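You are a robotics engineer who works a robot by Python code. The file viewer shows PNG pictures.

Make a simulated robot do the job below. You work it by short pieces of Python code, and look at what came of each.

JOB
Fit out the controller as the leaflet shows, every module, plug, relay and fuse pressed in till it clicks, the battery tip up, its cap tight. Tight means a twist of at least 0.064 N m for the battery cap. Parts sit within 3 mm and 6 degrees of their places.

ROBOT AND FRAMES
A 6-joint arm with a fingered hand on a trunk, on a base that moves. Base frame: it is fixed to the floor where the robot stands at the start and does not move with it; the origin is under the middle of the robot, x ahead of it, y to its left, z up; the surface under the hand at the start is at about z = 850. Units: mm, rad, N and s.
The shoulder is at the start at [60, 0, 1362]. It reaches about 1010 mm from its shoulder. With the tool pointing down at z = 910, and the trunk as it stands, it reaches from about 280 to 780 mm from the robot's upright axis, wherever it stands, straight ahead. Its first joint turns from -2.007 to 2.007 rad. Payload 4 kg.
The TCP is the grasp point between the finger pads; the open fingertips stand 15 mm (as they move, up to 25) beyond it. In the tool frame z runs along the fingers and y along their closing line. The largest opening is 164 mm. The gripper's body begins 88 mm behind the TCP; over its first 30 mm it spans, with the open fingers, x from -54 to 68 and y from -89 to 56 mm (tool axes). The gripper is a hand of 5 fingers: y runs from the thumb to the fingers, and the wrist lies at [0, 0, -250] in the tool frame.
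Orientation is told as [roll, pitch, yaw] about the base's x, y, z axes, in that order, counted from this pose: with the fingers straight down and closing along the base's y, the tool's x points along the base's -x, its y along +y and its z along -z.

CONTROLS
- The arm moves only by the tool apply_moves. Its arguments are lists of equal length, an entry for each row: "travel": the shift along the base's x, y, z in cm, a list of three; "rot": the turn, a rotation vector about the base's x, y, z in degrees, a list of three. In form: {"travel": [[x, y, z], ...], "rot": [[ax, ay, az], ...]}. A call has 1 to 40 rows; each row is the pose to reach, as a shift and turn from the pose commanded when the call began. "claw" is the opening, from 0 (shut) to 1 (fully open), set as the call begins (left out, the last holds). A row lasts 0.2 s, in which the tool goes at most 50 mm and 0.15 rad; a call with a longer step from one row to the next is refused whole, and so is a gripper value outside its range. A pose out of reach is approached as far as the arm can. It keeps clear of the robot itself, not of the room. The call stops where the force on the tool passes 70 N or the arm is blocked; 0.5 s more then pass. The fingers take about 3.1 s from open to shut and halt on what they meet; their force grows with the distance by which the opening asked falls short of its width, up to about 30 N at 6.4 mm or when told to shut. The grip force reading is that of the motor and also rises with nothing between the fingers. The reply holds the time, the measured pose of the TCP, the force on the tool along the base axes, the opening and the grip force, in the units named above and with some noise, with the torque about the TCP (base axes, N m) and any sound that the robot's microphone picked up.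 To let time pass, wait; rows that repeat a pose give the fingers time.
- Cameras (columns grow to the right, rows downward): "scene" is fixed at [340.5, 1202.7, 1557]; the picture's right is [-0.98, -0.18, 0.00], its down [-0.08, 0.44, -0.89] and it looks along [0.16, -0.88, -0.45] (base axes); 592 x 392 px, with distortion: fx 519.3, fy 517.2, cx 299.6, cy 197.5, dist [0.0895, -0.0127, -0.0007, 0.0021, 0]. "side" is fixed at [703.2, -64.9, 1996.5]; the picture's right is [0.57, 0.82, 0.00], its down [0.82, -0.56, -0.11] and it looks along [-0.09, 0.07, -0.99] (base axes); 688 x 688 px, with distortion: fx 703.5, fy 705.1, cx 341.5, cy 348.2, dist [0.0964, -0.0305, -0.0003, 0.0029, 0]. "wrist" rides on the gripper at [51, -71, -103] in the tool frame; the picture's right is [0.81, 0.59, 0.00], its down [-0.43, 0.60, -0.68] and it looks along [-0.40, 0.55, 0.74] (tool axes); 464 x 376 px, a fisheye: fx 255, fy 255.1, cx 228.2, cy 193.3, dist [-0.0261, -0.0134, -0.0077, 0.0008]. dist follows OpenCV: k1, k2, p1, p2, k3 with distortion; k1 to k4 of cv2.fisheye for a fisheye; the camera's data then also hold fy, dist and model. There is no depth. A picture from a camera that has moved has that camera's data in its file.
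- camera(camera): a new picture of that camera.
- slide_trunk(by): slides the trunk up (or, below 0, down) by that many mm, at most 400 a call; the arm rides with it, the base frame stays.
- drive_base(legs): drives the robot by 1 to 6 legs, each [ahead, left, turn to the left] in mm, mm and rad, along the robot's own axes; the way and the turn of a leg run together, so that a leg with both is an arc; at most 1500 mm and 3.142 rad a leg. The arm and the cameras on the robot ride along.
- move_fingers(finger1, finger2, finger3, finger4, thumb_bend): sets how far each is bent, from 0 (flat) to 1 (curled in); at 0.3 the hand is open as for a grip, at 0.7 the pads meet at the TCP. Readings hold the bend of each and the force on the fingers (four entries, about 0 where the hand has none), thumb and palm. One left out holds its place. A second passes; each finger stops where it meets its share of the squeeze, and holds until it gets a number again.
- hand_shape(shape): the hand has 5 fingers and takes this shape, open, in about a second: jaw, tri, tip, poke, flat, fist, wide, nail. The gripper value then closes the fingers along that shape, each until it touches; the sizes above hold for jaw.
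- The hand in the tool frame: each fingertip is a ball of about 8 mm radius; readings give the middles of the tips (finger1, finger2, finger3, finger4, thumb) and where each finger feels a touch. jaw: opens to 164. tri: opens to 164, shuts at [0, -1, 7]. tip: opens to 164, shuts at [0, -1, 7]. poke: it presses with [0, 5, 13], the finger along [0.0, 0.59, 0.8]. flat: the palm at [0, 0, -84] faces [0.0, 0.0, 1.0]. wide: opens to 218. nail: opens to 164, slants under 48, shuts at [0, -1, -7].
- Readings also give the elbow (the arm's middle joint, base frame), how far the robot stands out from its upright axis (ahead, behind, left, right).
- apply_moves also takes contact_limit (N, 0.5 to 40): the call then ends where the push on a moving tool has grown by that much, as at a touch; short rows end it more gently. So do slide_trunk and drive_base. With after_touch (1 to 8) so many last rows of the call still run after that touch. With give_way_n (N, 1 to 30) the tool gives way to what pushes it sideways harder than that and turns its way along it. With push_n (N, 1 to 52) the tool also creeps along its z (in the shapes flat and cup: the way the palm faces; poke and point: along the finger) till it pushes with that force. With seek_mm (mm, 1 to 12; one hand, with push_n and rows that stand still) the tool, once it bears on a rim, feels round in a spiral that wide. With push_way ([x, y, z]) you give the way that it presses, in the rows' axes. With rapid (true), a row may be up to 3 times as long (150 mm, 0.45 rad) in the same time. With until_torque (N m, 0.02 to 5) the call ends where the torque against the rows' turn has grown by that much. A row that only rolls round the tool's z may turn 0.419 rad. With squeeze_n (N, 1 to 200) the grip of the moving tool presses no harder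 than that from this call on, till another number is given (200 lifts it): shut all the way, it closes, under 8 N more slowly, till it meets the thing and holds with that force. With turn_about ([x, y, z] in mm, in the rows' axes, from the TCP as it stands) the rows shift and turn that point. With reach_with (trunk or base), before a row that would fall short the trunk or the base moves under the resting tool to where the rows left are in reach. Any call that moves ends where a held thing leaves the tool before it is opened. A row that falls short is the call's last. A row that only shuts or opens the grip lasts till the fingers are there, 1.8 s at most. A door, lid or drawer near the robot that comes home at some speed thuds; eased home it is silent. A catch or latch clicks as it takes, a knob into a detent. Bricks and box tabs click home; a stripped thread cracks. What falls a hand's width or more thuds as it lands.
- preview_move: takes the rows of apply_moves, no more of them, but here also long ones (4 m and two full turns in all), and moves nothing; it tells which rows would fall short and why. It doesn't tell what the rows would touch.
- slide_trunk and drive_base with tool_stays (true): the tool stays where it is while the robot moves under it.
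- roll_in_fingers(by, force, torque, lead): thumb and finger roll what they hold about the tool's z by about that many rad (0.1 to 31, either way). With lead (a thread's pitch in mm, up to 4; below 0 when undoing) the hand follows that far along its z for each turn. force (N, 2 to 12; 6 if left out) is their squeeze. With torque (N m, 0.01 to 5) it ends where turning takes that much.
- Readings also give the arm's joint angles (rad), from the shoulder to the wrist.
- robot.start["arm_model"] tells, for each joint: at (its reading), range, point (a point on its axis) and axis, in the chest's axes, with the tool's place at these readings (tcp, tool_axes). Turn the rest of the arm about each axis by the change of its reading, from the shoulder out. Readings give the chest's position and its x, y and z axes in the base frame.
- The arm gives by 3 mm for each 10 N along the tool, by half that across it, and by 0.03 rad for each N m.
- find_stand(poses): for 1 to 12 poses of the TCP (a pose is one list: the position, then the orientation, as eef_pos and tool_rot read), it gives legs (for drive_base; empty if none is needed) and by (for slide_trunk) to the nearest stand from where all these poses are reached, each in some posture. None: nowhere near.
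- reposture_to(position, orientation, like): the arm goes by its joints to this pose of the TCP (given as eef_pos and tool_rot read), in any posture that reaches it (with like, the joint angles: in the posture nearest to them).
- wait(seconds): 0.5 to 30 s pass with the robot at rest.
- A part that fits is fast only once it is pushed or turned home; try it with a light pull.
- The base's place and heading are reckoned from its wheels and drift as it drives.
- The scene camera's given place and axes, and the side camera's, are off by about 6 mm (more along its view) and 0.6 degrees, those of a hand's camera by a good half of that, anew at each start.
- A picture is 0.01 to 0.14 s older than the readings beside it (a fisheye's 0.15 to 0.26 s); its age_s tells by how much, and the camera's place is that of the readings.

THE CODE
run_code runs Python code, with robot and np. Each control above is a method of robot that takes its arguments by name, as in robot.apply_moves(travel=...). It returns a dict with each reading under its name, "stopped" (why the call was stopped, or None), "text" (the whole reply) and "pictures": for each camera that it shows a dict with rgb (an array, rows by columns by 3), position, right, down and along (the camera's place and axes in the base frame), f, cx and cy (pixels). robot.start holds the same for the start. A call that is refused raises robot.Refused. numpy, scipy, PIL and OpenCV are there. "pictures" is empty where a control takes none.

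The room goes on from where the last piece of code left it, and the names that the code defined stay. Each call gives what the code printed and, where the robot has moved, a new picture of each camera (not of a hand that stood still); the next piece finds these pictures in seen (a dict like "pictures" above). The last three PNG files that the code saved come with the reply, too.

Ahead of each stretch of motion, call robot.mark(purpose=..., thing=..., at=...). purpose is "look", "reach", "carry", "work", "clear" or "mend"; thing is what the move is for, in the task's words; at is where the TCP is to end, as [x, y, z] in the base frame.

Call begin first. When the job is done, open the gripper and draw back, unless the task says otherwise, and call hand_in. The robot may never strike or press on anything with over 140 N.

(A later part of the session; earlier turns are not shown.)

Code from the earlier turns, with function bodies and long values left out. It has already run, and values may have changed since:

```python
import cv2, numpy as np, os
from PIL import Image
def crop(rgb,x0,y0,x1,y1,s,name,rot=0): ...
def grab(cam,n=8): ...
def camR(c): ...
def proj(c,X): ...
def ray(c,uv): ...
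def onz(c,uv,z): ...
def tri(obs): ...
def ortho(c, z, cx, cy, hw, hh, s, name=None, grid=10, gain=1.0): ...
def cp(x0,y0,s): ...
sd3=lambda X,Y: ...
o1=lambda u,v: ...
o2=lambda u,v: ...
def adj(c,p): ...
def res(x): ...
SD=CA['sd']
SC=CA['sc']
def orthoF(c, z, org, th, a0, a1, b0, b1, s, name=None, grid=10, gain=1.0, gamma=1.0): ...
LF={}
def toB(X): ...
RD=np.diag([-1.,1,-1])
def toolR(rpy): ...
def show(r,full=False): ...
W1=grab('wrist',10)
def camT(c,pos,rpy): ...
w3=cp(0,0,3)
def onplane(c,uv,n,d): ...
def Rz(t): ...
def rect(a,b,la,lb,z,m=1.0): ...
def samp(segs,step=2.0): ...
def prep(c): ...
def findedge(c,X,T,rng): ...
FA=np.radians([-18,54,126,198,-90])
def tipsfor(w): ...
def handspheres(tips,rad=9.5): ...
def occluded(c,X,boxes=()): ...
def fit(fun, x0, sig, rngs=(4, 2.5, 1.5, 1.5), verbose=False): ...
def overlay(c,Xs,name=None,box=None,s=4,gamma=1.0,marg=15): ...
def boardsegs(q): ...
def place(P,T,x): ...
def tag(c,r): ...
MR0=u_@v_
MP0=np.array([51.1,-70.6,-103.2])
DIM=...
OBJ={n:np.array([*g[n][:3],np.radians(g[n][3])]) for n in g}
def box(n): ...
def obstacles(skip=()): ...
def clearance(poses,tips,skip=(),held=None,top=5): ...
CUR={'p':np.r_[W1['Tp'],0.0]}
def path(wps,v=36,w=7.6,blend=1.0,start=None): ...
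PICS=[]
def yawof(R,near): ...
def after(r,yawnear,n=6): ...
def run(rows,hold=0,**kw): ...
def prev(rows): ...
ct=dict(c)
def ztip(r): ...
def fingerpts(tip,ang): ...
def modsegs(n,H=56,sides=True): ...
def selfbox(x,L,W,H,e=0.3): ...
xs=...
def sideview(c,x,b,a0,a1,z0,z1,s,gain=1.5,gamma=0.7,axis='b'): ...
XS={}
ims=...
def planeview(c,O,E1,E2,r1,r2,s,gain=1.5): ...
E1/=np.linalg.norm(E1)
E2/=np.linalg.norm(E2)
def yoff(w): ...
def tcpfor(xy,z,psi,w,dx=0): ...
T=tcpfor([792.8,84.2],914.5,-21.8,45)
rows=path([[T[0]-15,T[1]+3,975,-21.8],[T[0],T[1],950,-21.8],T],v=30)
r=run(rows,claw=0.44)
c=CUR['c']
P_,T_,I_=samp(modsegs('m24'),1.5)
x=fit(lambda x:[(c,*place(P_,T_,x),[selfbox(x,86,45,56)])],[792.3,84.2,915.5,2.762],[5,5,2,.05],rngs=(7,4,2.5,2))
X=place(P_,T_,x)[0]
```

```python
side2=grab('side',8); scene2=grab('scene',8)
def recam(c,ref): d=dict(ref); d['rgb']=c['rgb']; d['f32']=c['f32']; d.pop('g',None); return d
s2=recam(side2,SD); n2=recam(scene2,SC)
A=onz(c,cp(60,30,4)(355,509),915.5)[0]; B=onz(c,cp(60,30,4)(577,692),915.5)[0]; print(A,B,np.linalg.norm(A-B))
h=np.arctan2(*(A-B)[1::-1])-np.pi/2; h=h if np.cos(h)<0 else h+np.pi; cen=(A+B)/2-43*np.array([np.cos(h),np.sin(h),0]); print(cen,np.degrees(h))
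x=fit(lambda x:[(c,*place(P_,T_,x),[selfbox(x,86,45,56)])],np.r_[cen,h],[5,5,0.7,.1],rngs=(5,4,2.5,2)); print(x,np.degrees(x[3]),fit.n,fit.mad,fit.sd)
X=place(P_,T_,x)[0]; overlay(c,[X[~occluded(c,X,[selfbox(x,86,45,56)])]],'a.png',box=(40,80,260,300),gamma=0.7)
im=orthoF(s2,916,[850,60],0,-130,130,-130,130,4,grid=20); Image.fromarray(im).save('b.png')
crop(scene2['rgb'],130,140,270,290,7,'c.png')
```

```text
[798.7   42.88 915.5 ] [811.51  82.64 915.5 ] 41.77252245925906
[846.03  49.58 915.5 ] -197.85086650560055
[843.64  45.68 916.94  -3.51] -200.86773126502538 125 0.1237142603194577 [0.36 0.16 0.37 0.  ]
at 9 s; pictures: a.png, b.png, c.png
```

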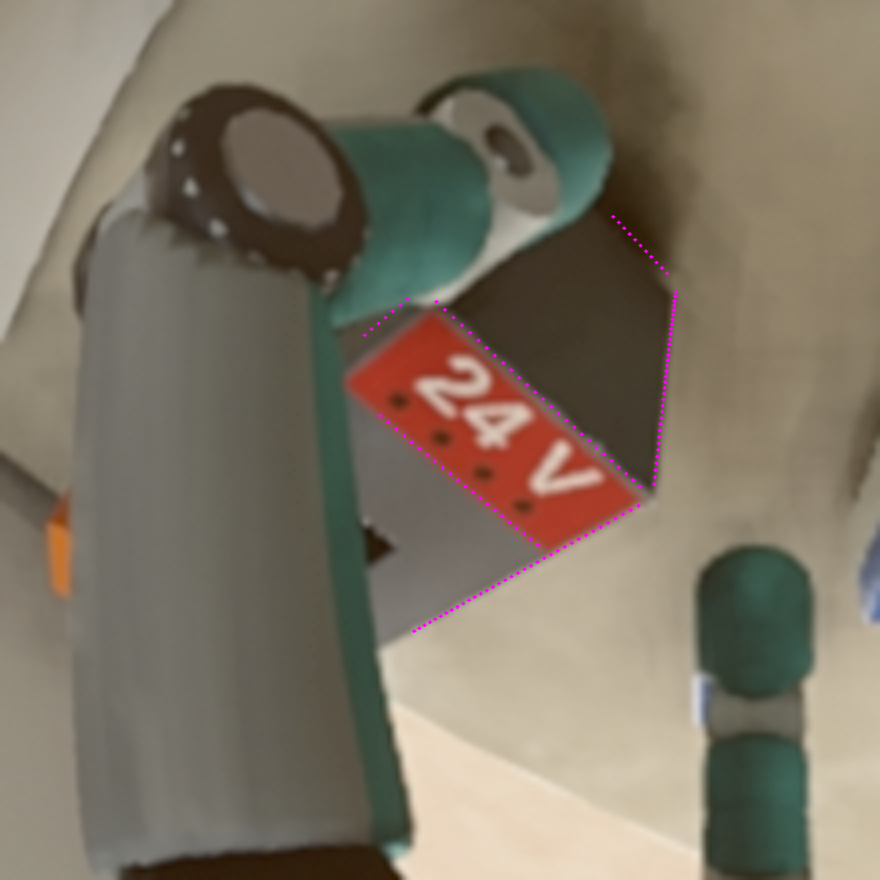

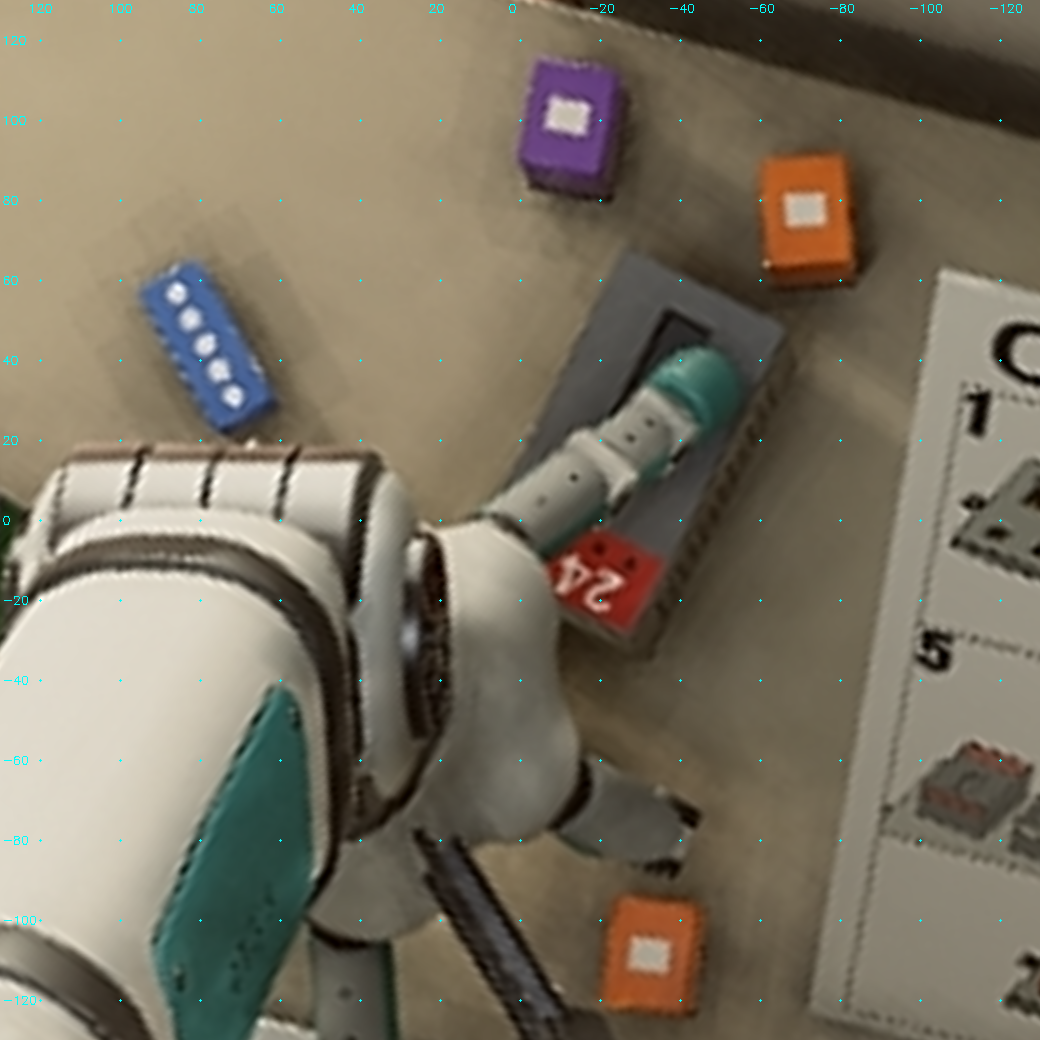

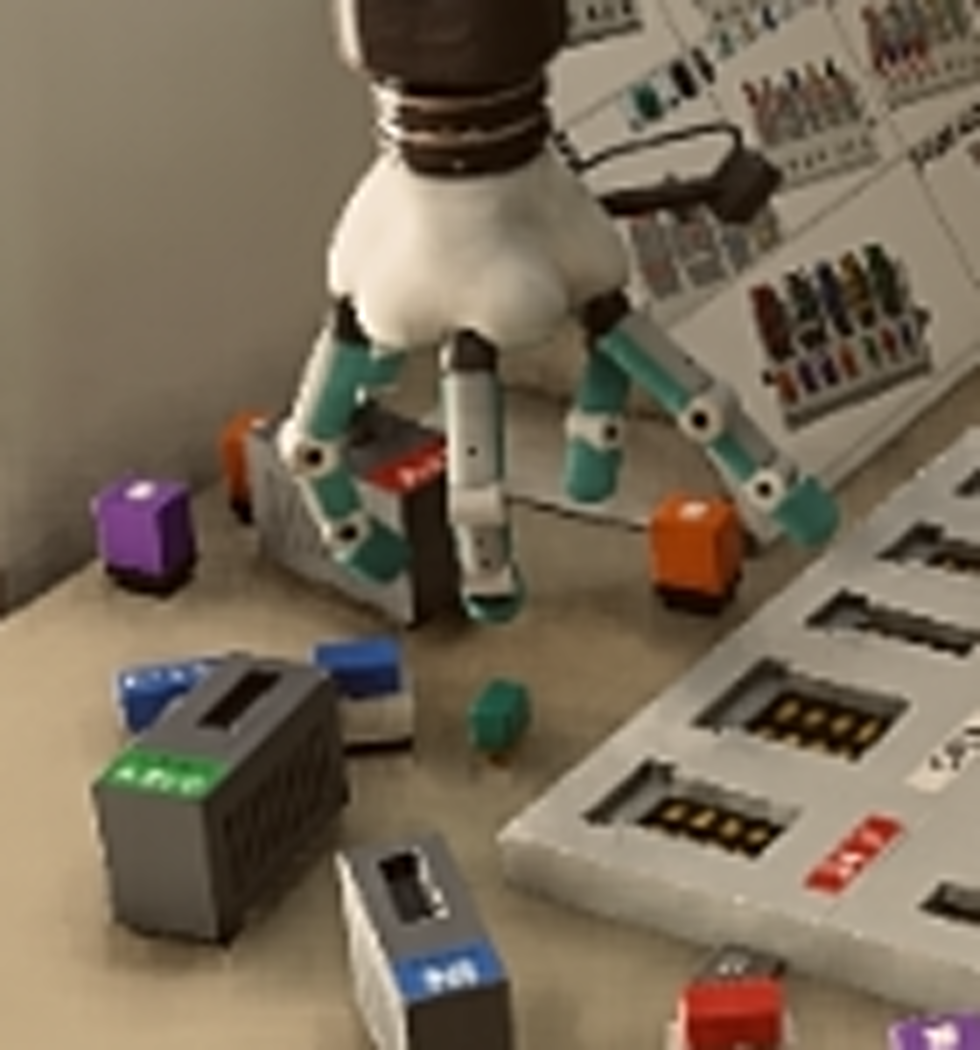

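```python
w=robot.camera(camera='wrist')['pictures']['wrist']; print(w['age_s'],w['position'],c['position'],c['age_s'])
sd_=robot.camera(camera='side')['pictures']['side']; print(sd_['age_s'])
Image.fromarray(np.hstack([cv2.resize(im,None,fx=1.8,fy=1.8) for im in (c['rgb'],w['rgb'],r['pictures']['wrist']['rgb'])])).save('a.png') if 'wrist' in r['pictures'] else print(r['pictures'].keys())
Image.fromarray(np.hstack([cv2.resize(im[400:570,390:530],None,fx=4,fy=4) for im in [side2['rgb'],sd_['rgb']]+([r['pictures']['side']['rgb']] if 'side' in r['pictures'] else [])])).save('b.png')
print(r['text'])
```

```text
0.202 [ 718.1   39.7 1019.7] [ 718.1   39.7 1019.7] 0.202
0.067
dict_keys([])
t: 8.9
eef_pos: [792.1, 86.7, 915.6]
tool_rot: [-0.004, 0.001, -0.376]
contact_force: [1.1, -0.2, 0.5]
ft_torque: [-0.04, -0.02, -0.01]
grip_width: 70.5
grasp_force: 0.0
shape: tri
bend: [0.0, 0.53, 0.53, 0.1, 0.53]
finger forces: [0.0, 0.0, 0.0, 0.4, 0.1, 0.0]
fingertips: [[112.0, -35.3, -11.2], [26.6, 34.3, 5.9], [-26.2, 35.2, 7.2], [-105.7, -35.5, -4.8], [0.9, -44.0, 6.8]]
touch: [-, -, -, [-106.0, -34.9, 2.0], -]
joint angles: [0.024, 1.014, 0.0, 1.682, -0.009, 0.449, -1.211]
elbow: [581.5, 91.7, 1515.3]
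joints allow a turn about the tool's z of: [4.189, -1.745]
trunk travel left (down, up): [-890.0, 100.0]
robot x, y, heading: [200.3, 101.6, -0.001]
stands out: [690.0, 340.0, 308.0, 308.0]
chest position: [204.8, 100.6, 1361.2]
chest axes: [[1.0, 0.0, -0.002], [0.0, 1.0, -0.0007], [0.002, 0.0007, 1.0]]
at 9 s; pictures: b.png
```

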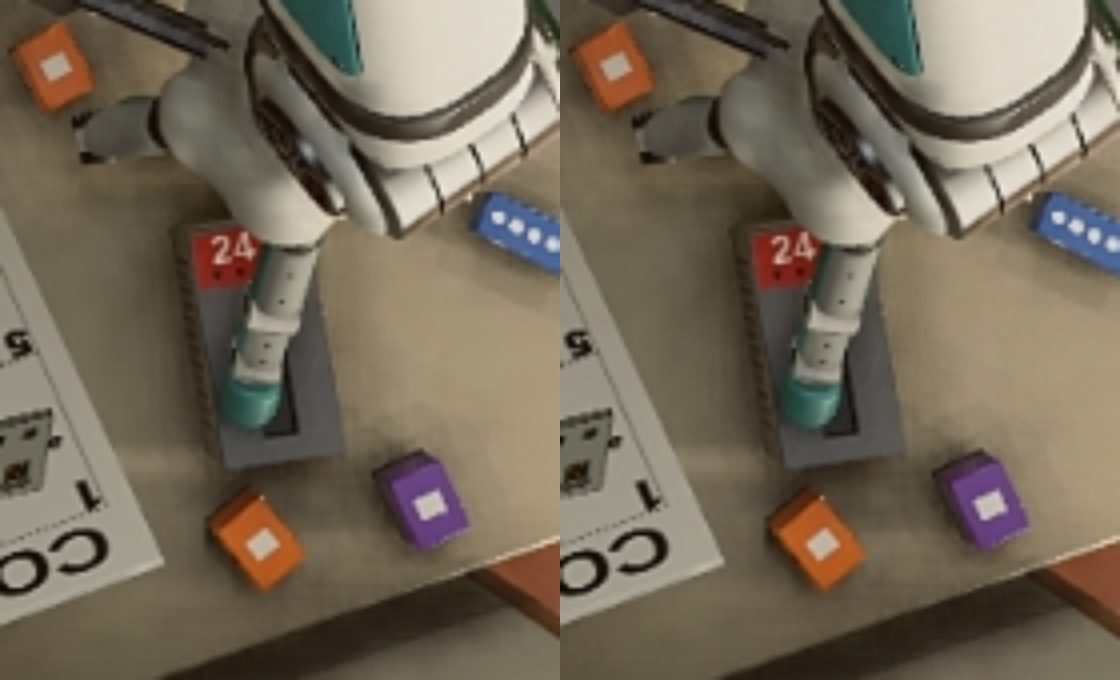

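```python
r=robot.wait(seconds=0.6); c=after(r,-21.8); print(r['bend'],r['fingertips'])
s2=recam(grab('side',6),SD); n2=recam(grab('scene',6),SC)
im=orthoF(s2,916,[850,60],0,-130,130,-130,130,4,grid=20); Image.fromarray(im).save('b.png')
crop(c['rgb'],0,0,464,376,2.5,'a.png')
```

```text
t 9.5 pos [791.9, 86.9, 915.4] rot [ -0.23   0.17 -21.54] F [-0.3, -0.1, -0.2] T [-0.03, -0.01, 0.0] w 70.5 gf 0.1 ff [0.0, 0.0, 0.0, 0.0, 0.1, 0.1] stopped None
   > mean force: [0.08, -0.23, 0.01]
   cam-derived [790.78  86.46 915.71 -21.44] tilt [-0.21  0.33] pic 3
[0.0, 0.53, 0.53, 0.0, 0.53] [[112.0, -35.3, -11.2], [26.6, 34.3, 5.9], [-26.2, 35.2, 7.2], [-113.9, -37.0, -12.0], [0.9, -44.0, 6.8]]
at 10 s; pictures: scene, wrist, side, b.png, a.png
```

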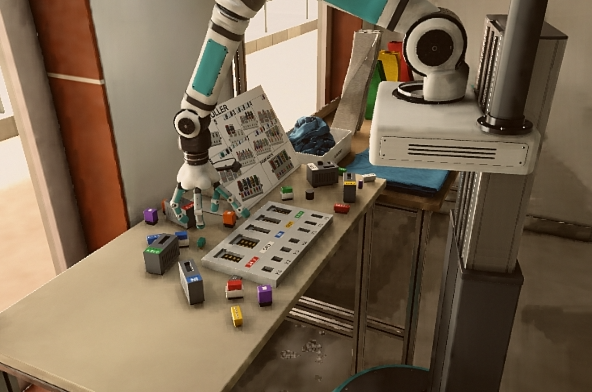

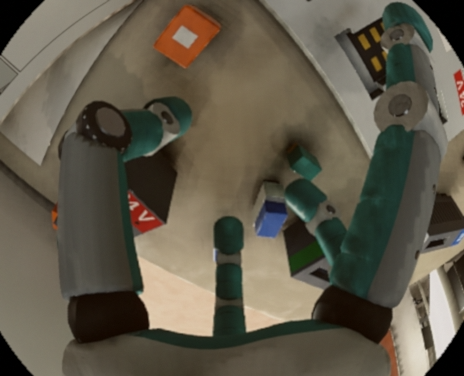

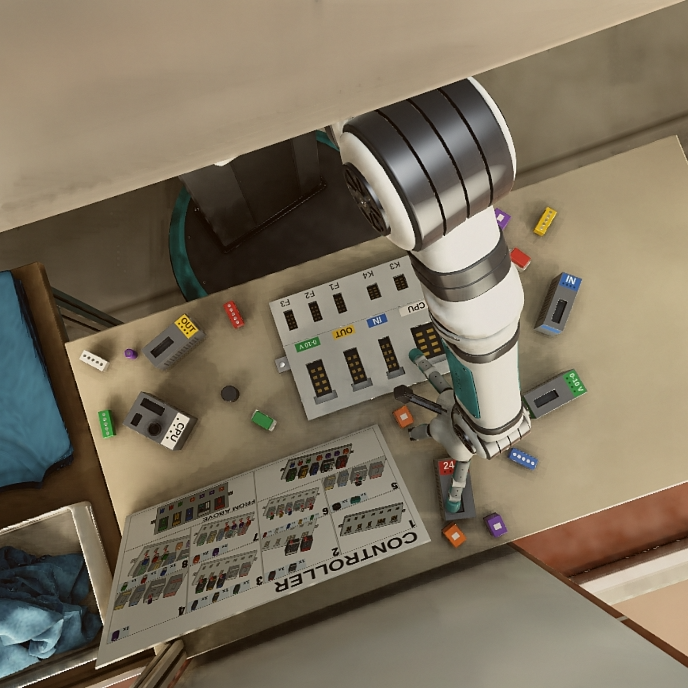

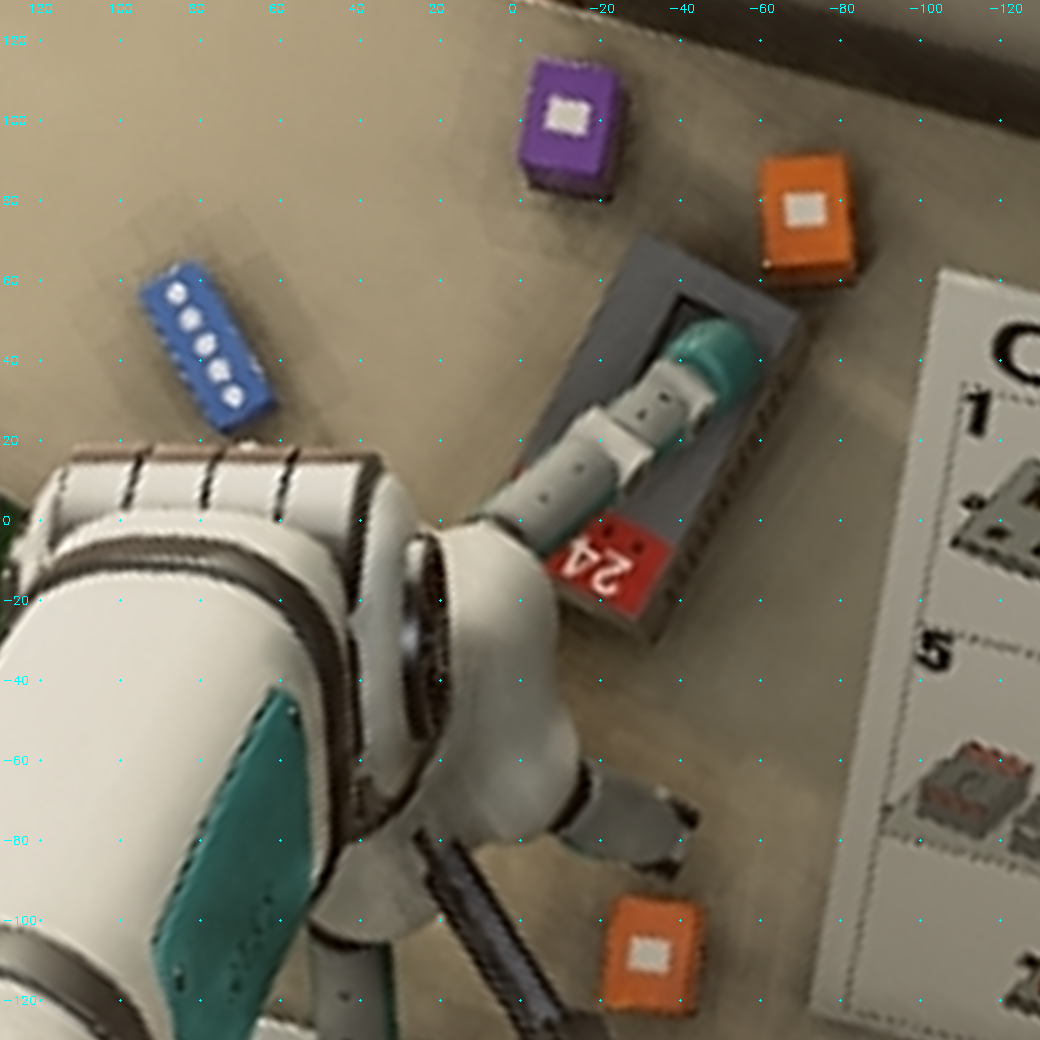

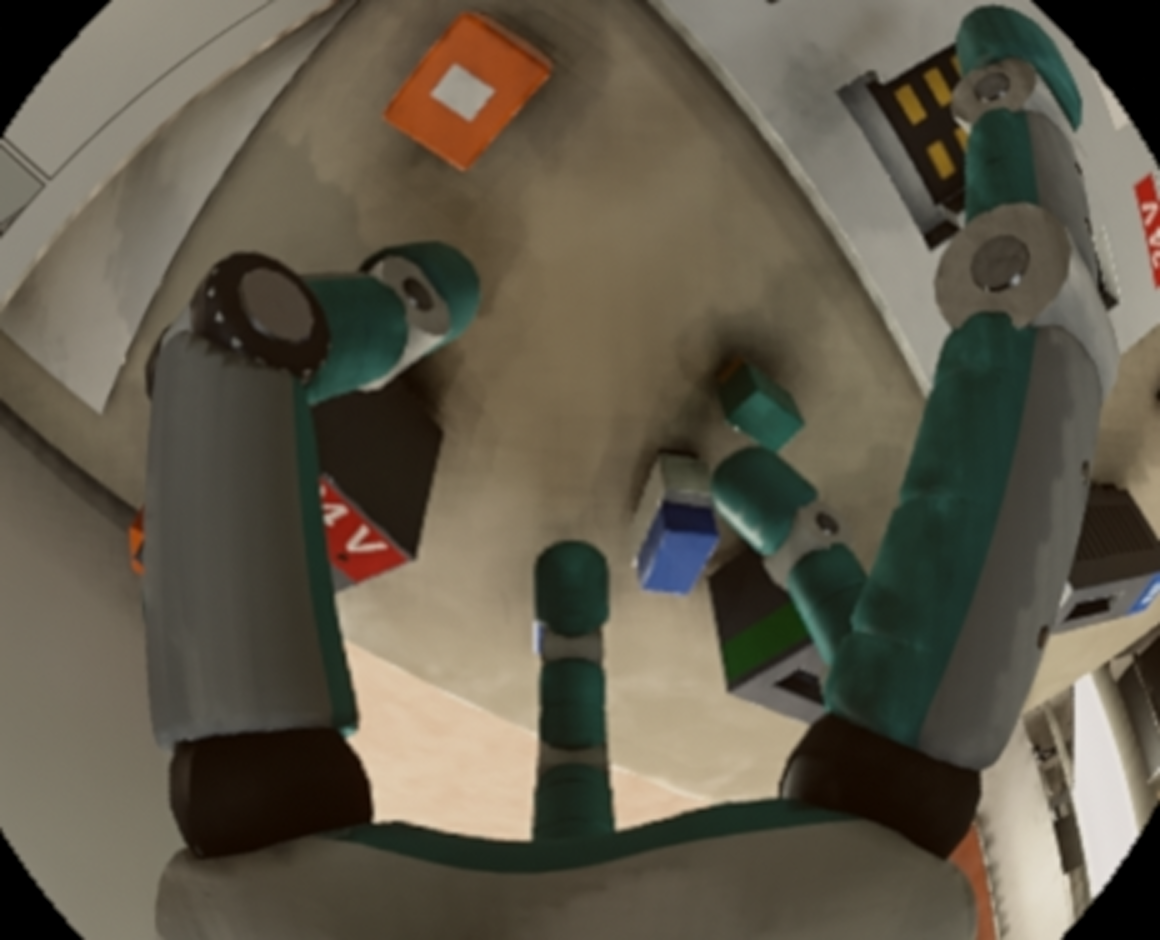

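```python
P_,T_,I_=samp(modsegs('m24'),2)
for cc in (s2,n2): cc['tips']=c['tips']; cc['TR']=c['TR']; cc['Tp']=c['Tp']+[1.5,0.5,1]
xs=fit(lambda x:[(cc,*place(P_,T_,x),[selfbox(x,86,45,56)]) for cc in (s2,)],[873,30,916.7,np.radians(152)],[5,5,.01,.08],rngs=(3,2,1.5,1.5)); print(xs,np.degrees(xs[3]),fit.n,fit.mad)
X=place(P_,T_,xs)[0]; overlay(s2,[X[~occluded(s2,X,[selfbox(xs,86,45,56)])]],'a.png',s=None)
OBJ['m24']=xs+[-2,-0.5,-1.2,0]; print(toB(OBJ['m24']))
psi=np.degrees(xs[3])-180
for ps,dx in [(psi,0),(psi,-10),(psi,-18),(psi-180,0),(psi-180,10)]:
    T=tcpfor(OBJ['m24'][:2],914.5,ps,45,dx); print(T,clearance([T,T+[0,0,30,0]],tipsfor(72),top=4))
    S,N=handspheres(tipsfor(72)); 
    cen,R,h=obstacles()['leaflet']; C=S[:,:3]@(Rz(np.radians(T[3]))@RD).T+T[:3]; q=np.abs((C-cen)@R)-h; d=np.linalg.norm(np.clip(q,0,None),axis=1)-S[:,3]
    print({n:round(min(dd for dd,nn in zip(d,N) if nn==n)) for n in set(N)}, d[-2:])
crop(n2['rgb'],150,80,290,240,7,'b.png')
```

```text
[873.8   30.26 916.7    2.65] 152.08421614409045 234 0.17724728837051976
[267.82  11.68]
[873.31  32.61 914.5  -27.92] [('leaflet', (3.9, 'cam', 0)), ('m24', (6.8, 'f2', 0)), ('pur2', (20.9, 'f3', 0)), ('or1', (23.3, 'f1', 0))]
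{'f2': 112, 'f3': 118, 'f4': 80, 'palm': 20, 'wr': 20, 'f1': 59, 'cam': 4, 'f5': 32} [32.52 19.57]
[864.47  37.29 914.5  -27.92] [('m24', (6.8, 'f2', 0)), ('leaflet', (12.5, 'cam', 0)), ('or1', (25.0, 'f1', 0)), ('pur2', (29.5, 'f3', 0))]
{'f2': 113, 'f3': 115, 'f4': 75, 'palm': 20, 'wr': 24, 'f1': 64, 'cam': 13, 'f5': 26} [34.86 23.78]
[857.4   41.04 914.5  -27.92] [('m24', (6.8, 'f3', 0)), ('leaflet', (9.9, 'f5', 1)), ('or1', (26.5, 'f1', 0)), ('or2', (28.0, 'f4', 0))]
{'f2': 114, 'f3': 114, 'f4': 71, 'palm': 21, 'wr': 28, 'f1': 67, 'cam': 19, 'f5': 22} [37.22 27.75]
[ 870.29   26.92  914.5  -207.92] [('m24', (6.8, 'f2', 0)), ('leaflet', (11.3, 'palm', 1)), ('or2', (33.4, 'f2', 0)), ('pur2', (37.2, 'f1', 0))]
{'f2': 50, 'f3': 18, 'f4': 86, 'palm': 14, 'wr': 14, 'f1': 99, 'cam': 130, 'f5': 115} [26.25 14.47]
[ 861.45   31.6   914.5  -207.92] [('m24', (6.8, 'f2', 0)), ('leaflet', (13.3, 'palm', 1)), ('pur2', (31.0, 'f1', 0)), ('or2', (36.0, 'f1', 0))]
{'f2': 44, 'f3': 18, 'f4': 88, 'palm': 14, 'wr': 19, 'f1': 94, 'cam': 127, 'f5': 114} [28.66 18.92]
at 10 s; pictures: a.png, b.png
```

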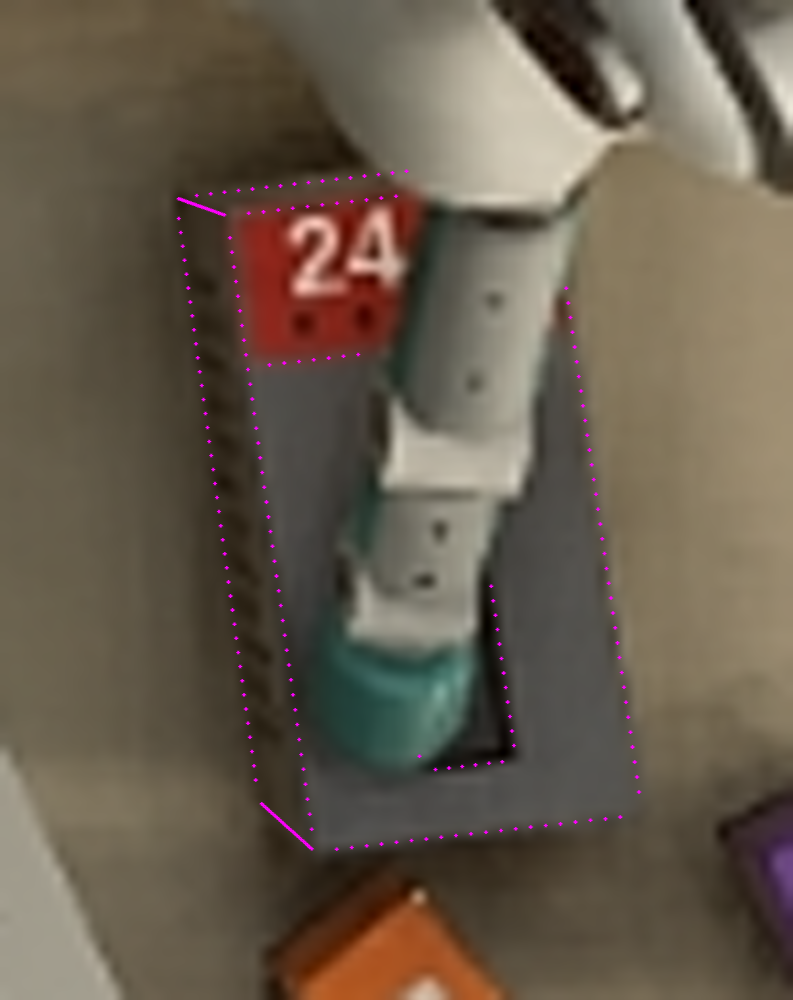

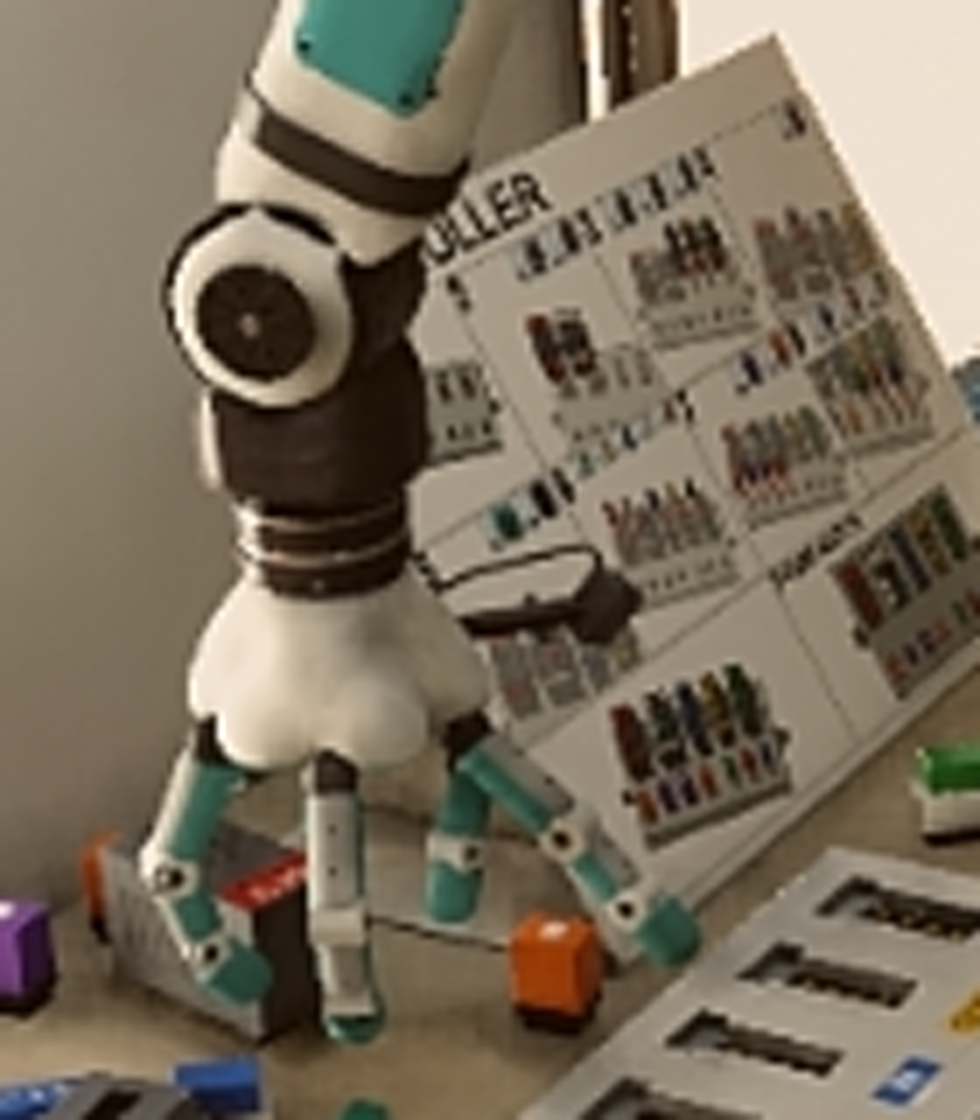

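```python
def handspheres(tips,rad=9.5):
    S=[];N=[]
    for i,(t,a) in enumerate(zip(tips,FA)):
        P=fingerpts(t,a)
        for p,q in zip(P[:-1],P[1:]):
            for k in np.linspace(0,1,7)[1:]: S.append(np.r_[p+(q-p)*k,rad]);N.append('f%d'%(i+1))
    S+=[[0,0,-108,57],[55,-77,-112,26],[0,0,-190,46],[0,0,-250,60]];N+=['palm','cam','wr','wr']
    return np.array(S),N
def dense(rows,k=3):
    R=np.vstack([CUR['p'],rows]); return np.vstack([R[i]+(R[i+1]-R[i])*t for i in range(len(R)-1) for t in np.linspace(0,1,k+1)[1:]])
def bias(): return CUR['p']-CUR['m']
T=tcpfor(OBJ['m24'][:2],914.5,-27.9,45,-10)
b=bias()
rows=path([CUR['p']+[2,0,27,0],[852,66,944,-24]+b,T+[0,0,25,0]+b],v=22)
print(b,len(rows),clearance(dense(rows)-b,tipsfor(71)))
robot.mark(purpose='mend',thing='24 V module',at=list(T[:3]))
r=run(rows,hold=1); c=CUR['c']; print(r['bend'],r['fingertips'])
P_,T_,I_=samp(modsegs('m24'),1.5)
x=fit(lambda x:[(c,*place(P_,T_,x),[selfbox(x,86,45,56)])],OBJ['m24'],[5,5,2,.05],rngs=(7,4,2.5,2)); print(x,np.degrees(x[3]),fit.n,fit.mad,fit.sd)
print('in tool',c['TR'].T@(x[:3]-c['Tp']))
X=place(P_,T_,x)[0]; overlay(c,[X[~occluded(c,X,[selfbox(x,86,45,56)])]],'a.png',box=(60,30,420,330),gamma=0.7)
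```

```text
[ 3.22  0.73 -1.21 -0.36] 8 [('m24', (3.9, 'f4', 0)), ('or1', (14.8, 'f5', 0)), ('leaflet', (16.4, 'f5', 22)), ('fblue', (22.4, 'f3', 0)), ('card', (25.0, 'f2', 0))]
t 11.4 pos [867.3, 38.6, 938.4] rot [  0.17   0.17 -28.25] F [-0.4, 0.8, -0.3] T [0.04, 0.0, -0.03] w 70.5 gf 0.1 ff [0.0, 0.1, 0.1, 0.0, 0.1, 0.1] stopped None
   > joints allow a turn about the tool's z of: [4.189, -1.745]
   cam-derived [865.83  38.09 938.18 -28.19] tilt [0.22 0.2 ] pic 4
[0.0, 0.53, 0.53, 0.0, 0.53] [[112.0, -35.3, -11.2], [26.6, 34.3, 5.9], [-26.2, 35.2, 7.2], [-113.2, -36.7, -10.8], [0.9, -44.0, 6.8]]
[872.87  26.28 913.79   2.66] 152.48439409276952 301 0.19751674901997782 [0.09 0.07 0.14 0.  ]
in tool [-11.9   -7.13  24.32]
at 11 s; pictures: scene, wrist, side, a.png
```

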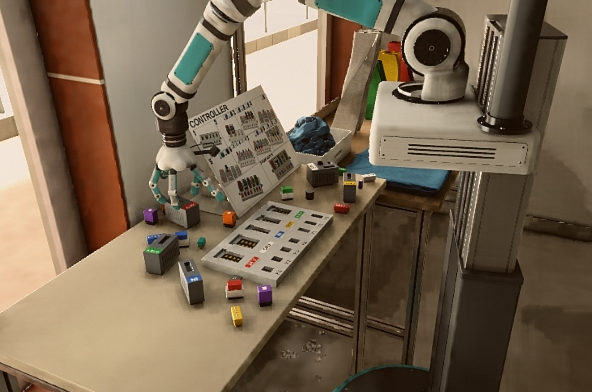

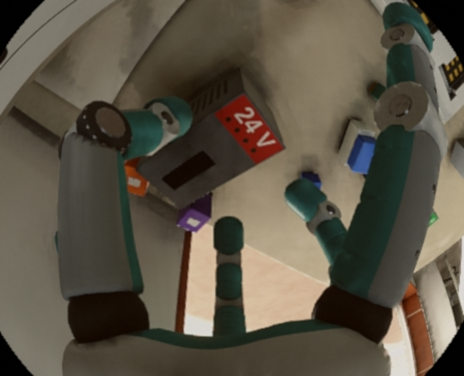

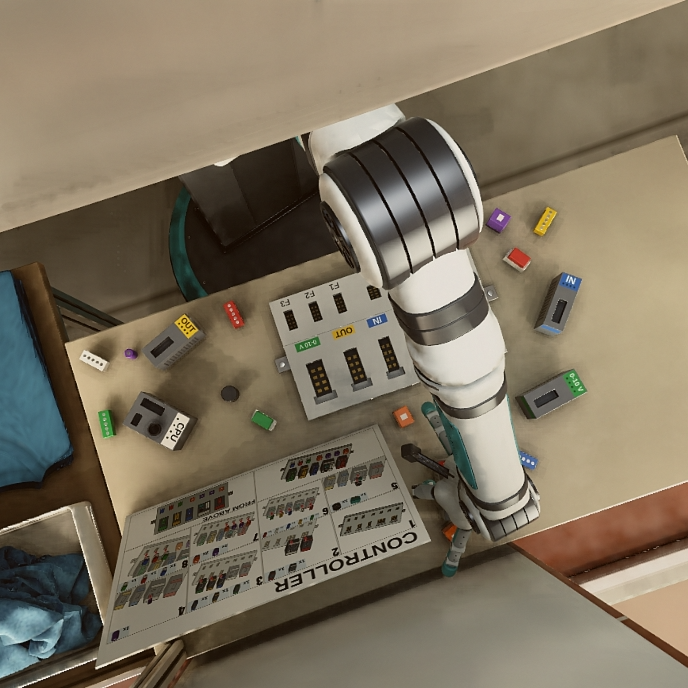

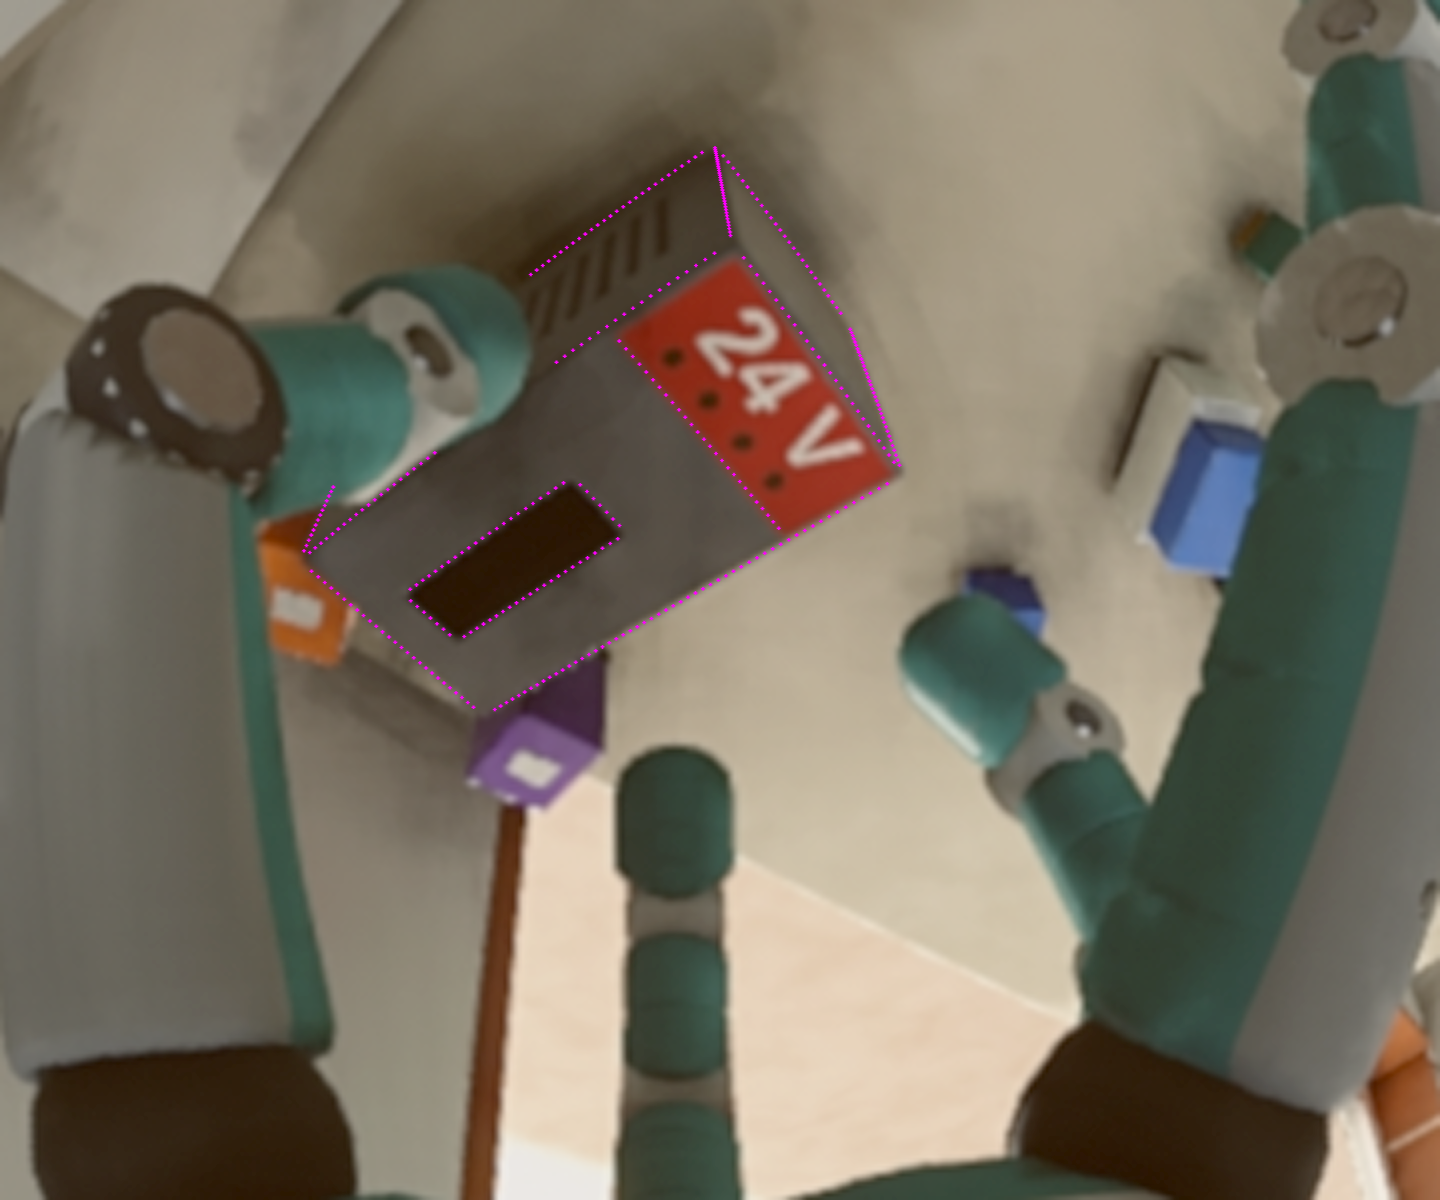

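```python
T=tcpfor([872.6,27.0],914.0,-27.6,45,-10); b=bias()
robot.mark(purpose='reach',thing='24 V module',at=list(T[:3]))
rows=path([T+b],v=14); print(len(rows),clearance(dense(rows)-b,tipsfor(71)))
r=run(rows,hold=1,claw=0.40); c=CUR['c']
def fitmod(n,c,x0,sig=(5,5,2,.05),rngs=(7,4,2.5,2),extra=()):
    P_,T_,I_=samp(modsegs(n),1.5); W=DIM[n][1]
    x=fit(lambda x:[(c,*place(P_,T_,x),[selfbox(x,86,W,56),*extra])],x0,sig,rngs=rngs); print(n,x[:3],np.degrees(x[3]),fit.n,'mad %.2f'%fit.mad,'in tool',c['TR'].T@(x[:3]-c['Tp'])); return x
x=fitmod('m24',c,x)
def grip(claw=0.0,**kw):
    r=robot.apply_moves(travel=[[0,0,0]]*2,rot=[[0,0,0]]*2,claw=claw,**kw); after(r,CUR['p'][3]); print('   tips',r['fingertips'],r['bend']); return r
if np.abs((c['TR'].T@(x[:3]-c['Tp']))[:2]-[-10,-3.3]).max()<4:
    r=grip(0.0); c=CUR['c']; x=fitmod('m24',c,x)
P_,T_,I_=samp(modsegs('m24'),1.5)
X=place(P_,T_,x)[0]; overlay(c,[X[~occluded(c,X,[selfbox(x,86,45,56)])]],'a.png',box=(60,30,420,330),gamma=0.7)
```

```text
4 [('m24', (4.1, 'f2', 11)), ('leaflet', (11.7, 'cam', 11)), ('or1', (22.9, 'f1', 11)), ('pur2', (28.6, 'f3', 11)), ('or2', (32.0, 'f4', 11))]
t 12.5 pos [866.5, 33.8, 916.2] rot [  0.11   0.11 -27.67] F [-0.5, -0.4, 0.0] T [-0.01, -0.01, 0.0] w 64.6 gf 0.0 ff [0.1, 0.0, 0.0, 0.0, 0.0, 0.1] stopped None
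   > joints allow a turn about the tool's z of: [4.189, -1.745]
   cam-derived [865.91  34.1  916.55 -27.64] tilt [0.09 0.01] pic 5
m24 [871.85  29.33 913.99] 152.26713874045996 313 mad 0.12 in tool [-7.48 -1.47  2.55]
t 14.2 pos [866.7, 34.9, 913.5] rot [  0.11   0.17 -27.73] F [0.0, -0.1, -0.1] T [0.02, 0.0, 0.0] w 47.4 gf 29.9 ff [0.0, 14.7, 15.1, 0.0, 29.7, 0.1] stopped None
   > mean force: [0.05, -0.01, 0.05]
   > touch: [-, [17.2, 20.2, 5.6], [-17.6, 21.0, 6.4], -, [0.2, -24.7, 5.6]]
   > joints allow a turn about the tool's z of: [4.189, -1.745]
   cam-derived [864.8   34.66 914.66 -27.6 ] tilt [0.15 0.11] pic 6
   tips [[98.8, -32.0, -1.5], [16.3, 25.3, 5.7], [-17.0, 26.2, 5.9], [-99.9, -32.6, 0.4], [0.2, -30.6, 5.7]] [0.19, 0.59, 0.59, 0.17, 0.58]
m24 [868.99  29.79 914.85] 152.51938674420123 274 mad 0.15 in tool [-5.98 -2.38 -0.21]
at 14 s; pictures: scene, wrist, side, a.png
```

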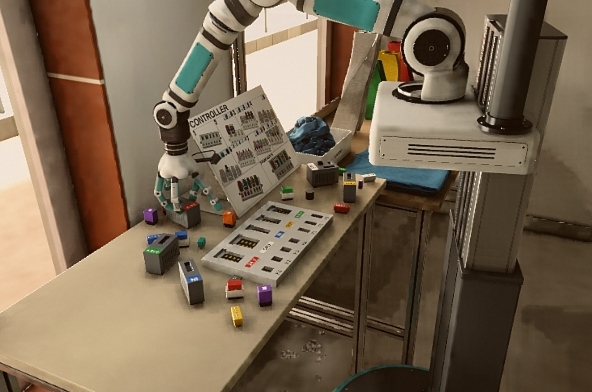

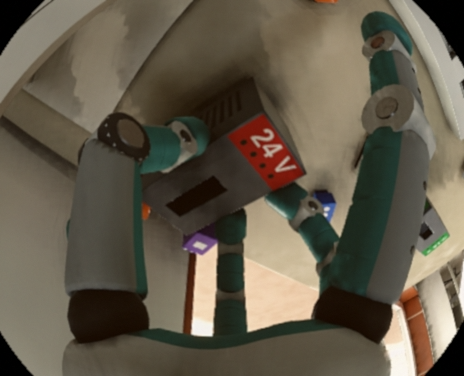

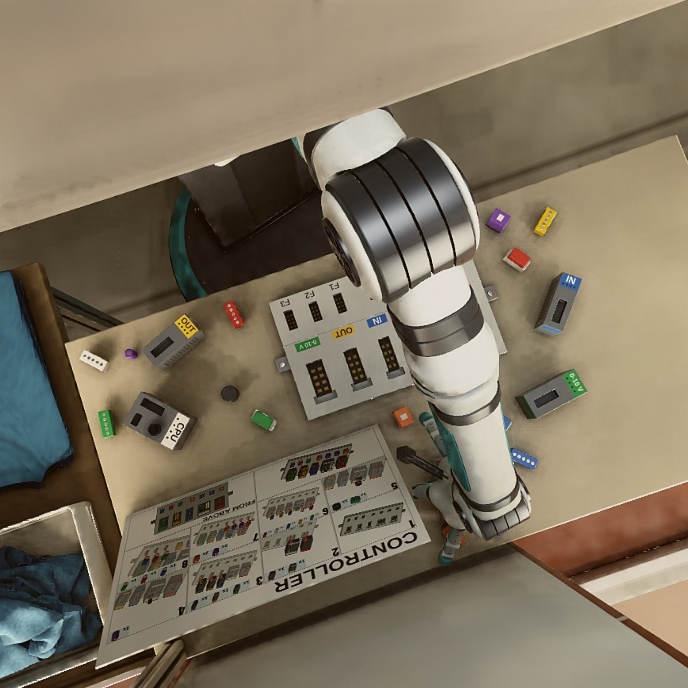

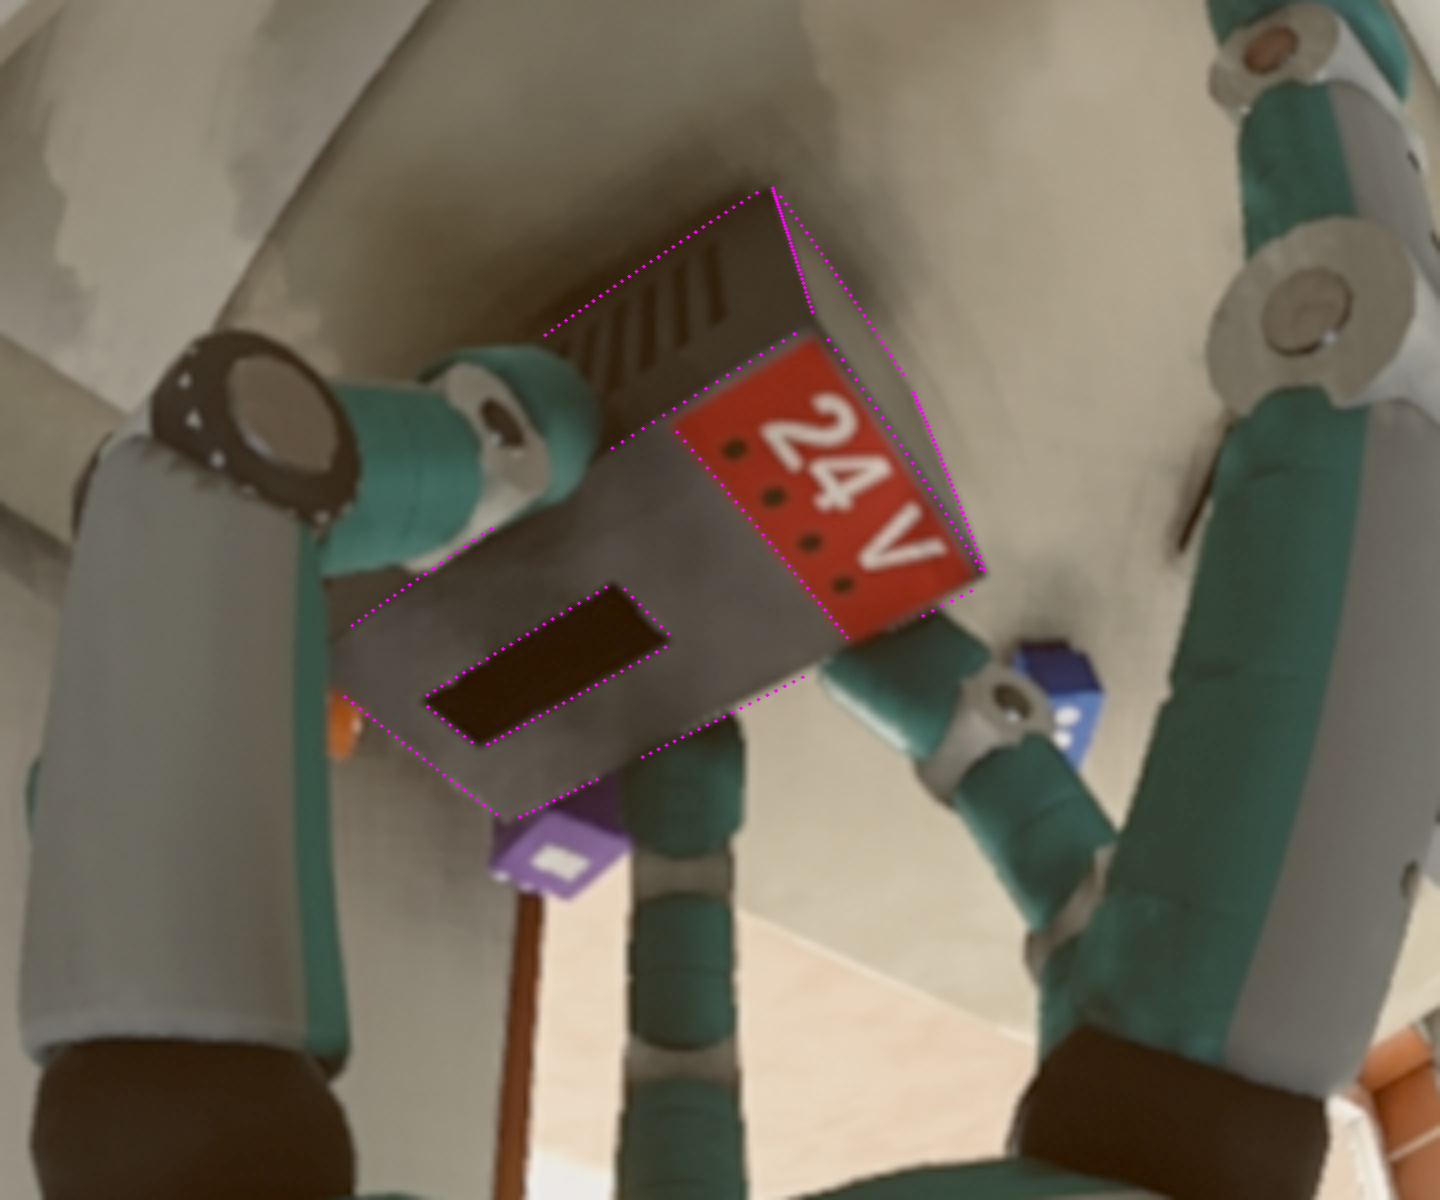

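```python
for i,p in enumerate(PICS): print(i,p['rd']['t'],p['rd']['bend'],p['rd']['fingertips'][0],p['rd']['fingertips'][3],np.array(p['rd']['eef_pos'])-p['Tp'],p['rd']['chest position'])
Image.fromarray(np.hstack([cv2.resize(p['rgb'][0:200,330:464],None,fx=2,fy=2) for p in PICS])).save('a.png')
w=grab('wrist',2); print(np.abs(w['f32']-PICS[-1]['f32']).mean(), w['position'],PICS[-1]['position'])
```

```text
0 3.2 [0.0, 0.3, 0.3, 0.0, 0.3] [113.1, -37.5, -11.9] [-112.6, -36.6, -11.2] [1.25 0.32 0.27] [202.9, 99.1, 1360.1]
1 6.6 [0.0, 0.5, 0.5, 0.0, 0.5] [112.2, -35.7, -10.1] [-112.8, -35.6, -10.2] [ 0.15 -0.61 -1.03] [203.2, 100.7, 1360.6]
2 8.9 [0.0, 0.53, 0.53, 0.1, 0.53] [112.0, -35.3, -11.2] [-105.7, -35.5, -4.8] [ 1.12  0.42 -0.35] [204.8, 100.6, 1361.2]
3 9.5 [0.0, 0.53, 0.53, 0.0, 0.53] [112.0, -35.3, -11.2] [-113.9, -37.0, -12.0] [ 1.12  0.44 -0.31] [204.8, 100.7, 1361.2]
4 11.4 [0.0, 0.53, 0.53, 0.0, 0.53] [112.0, -35.3, -11.2] [-113.2, -36.7, -10.8] [1.47 0.51 0.22] [205.1, 100.1, 1361.2]
5 12.5 [0.0, 0.54, 0.54, 0.0, 0.54] [112.5, -36.5, -11.1] [-113.2, -36.7, -10.8] [ 0.59 -0.3  -0.35] [205.2, 100.3, 1361.2]
6 14.2 [0.19, 0.59, 0.59, 0.17, 0.58] [98.8, -32.0, -1.5] [-99.9, -32.6, 0.4] [ 1.9   0.24 -1.16] [205.3, 100.3, 1361.2]
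3.8094316 [ 787.    -4.5 1017.9] [ 787.    -4.5 1017.9]
at 14 s; pictures: a.png
```

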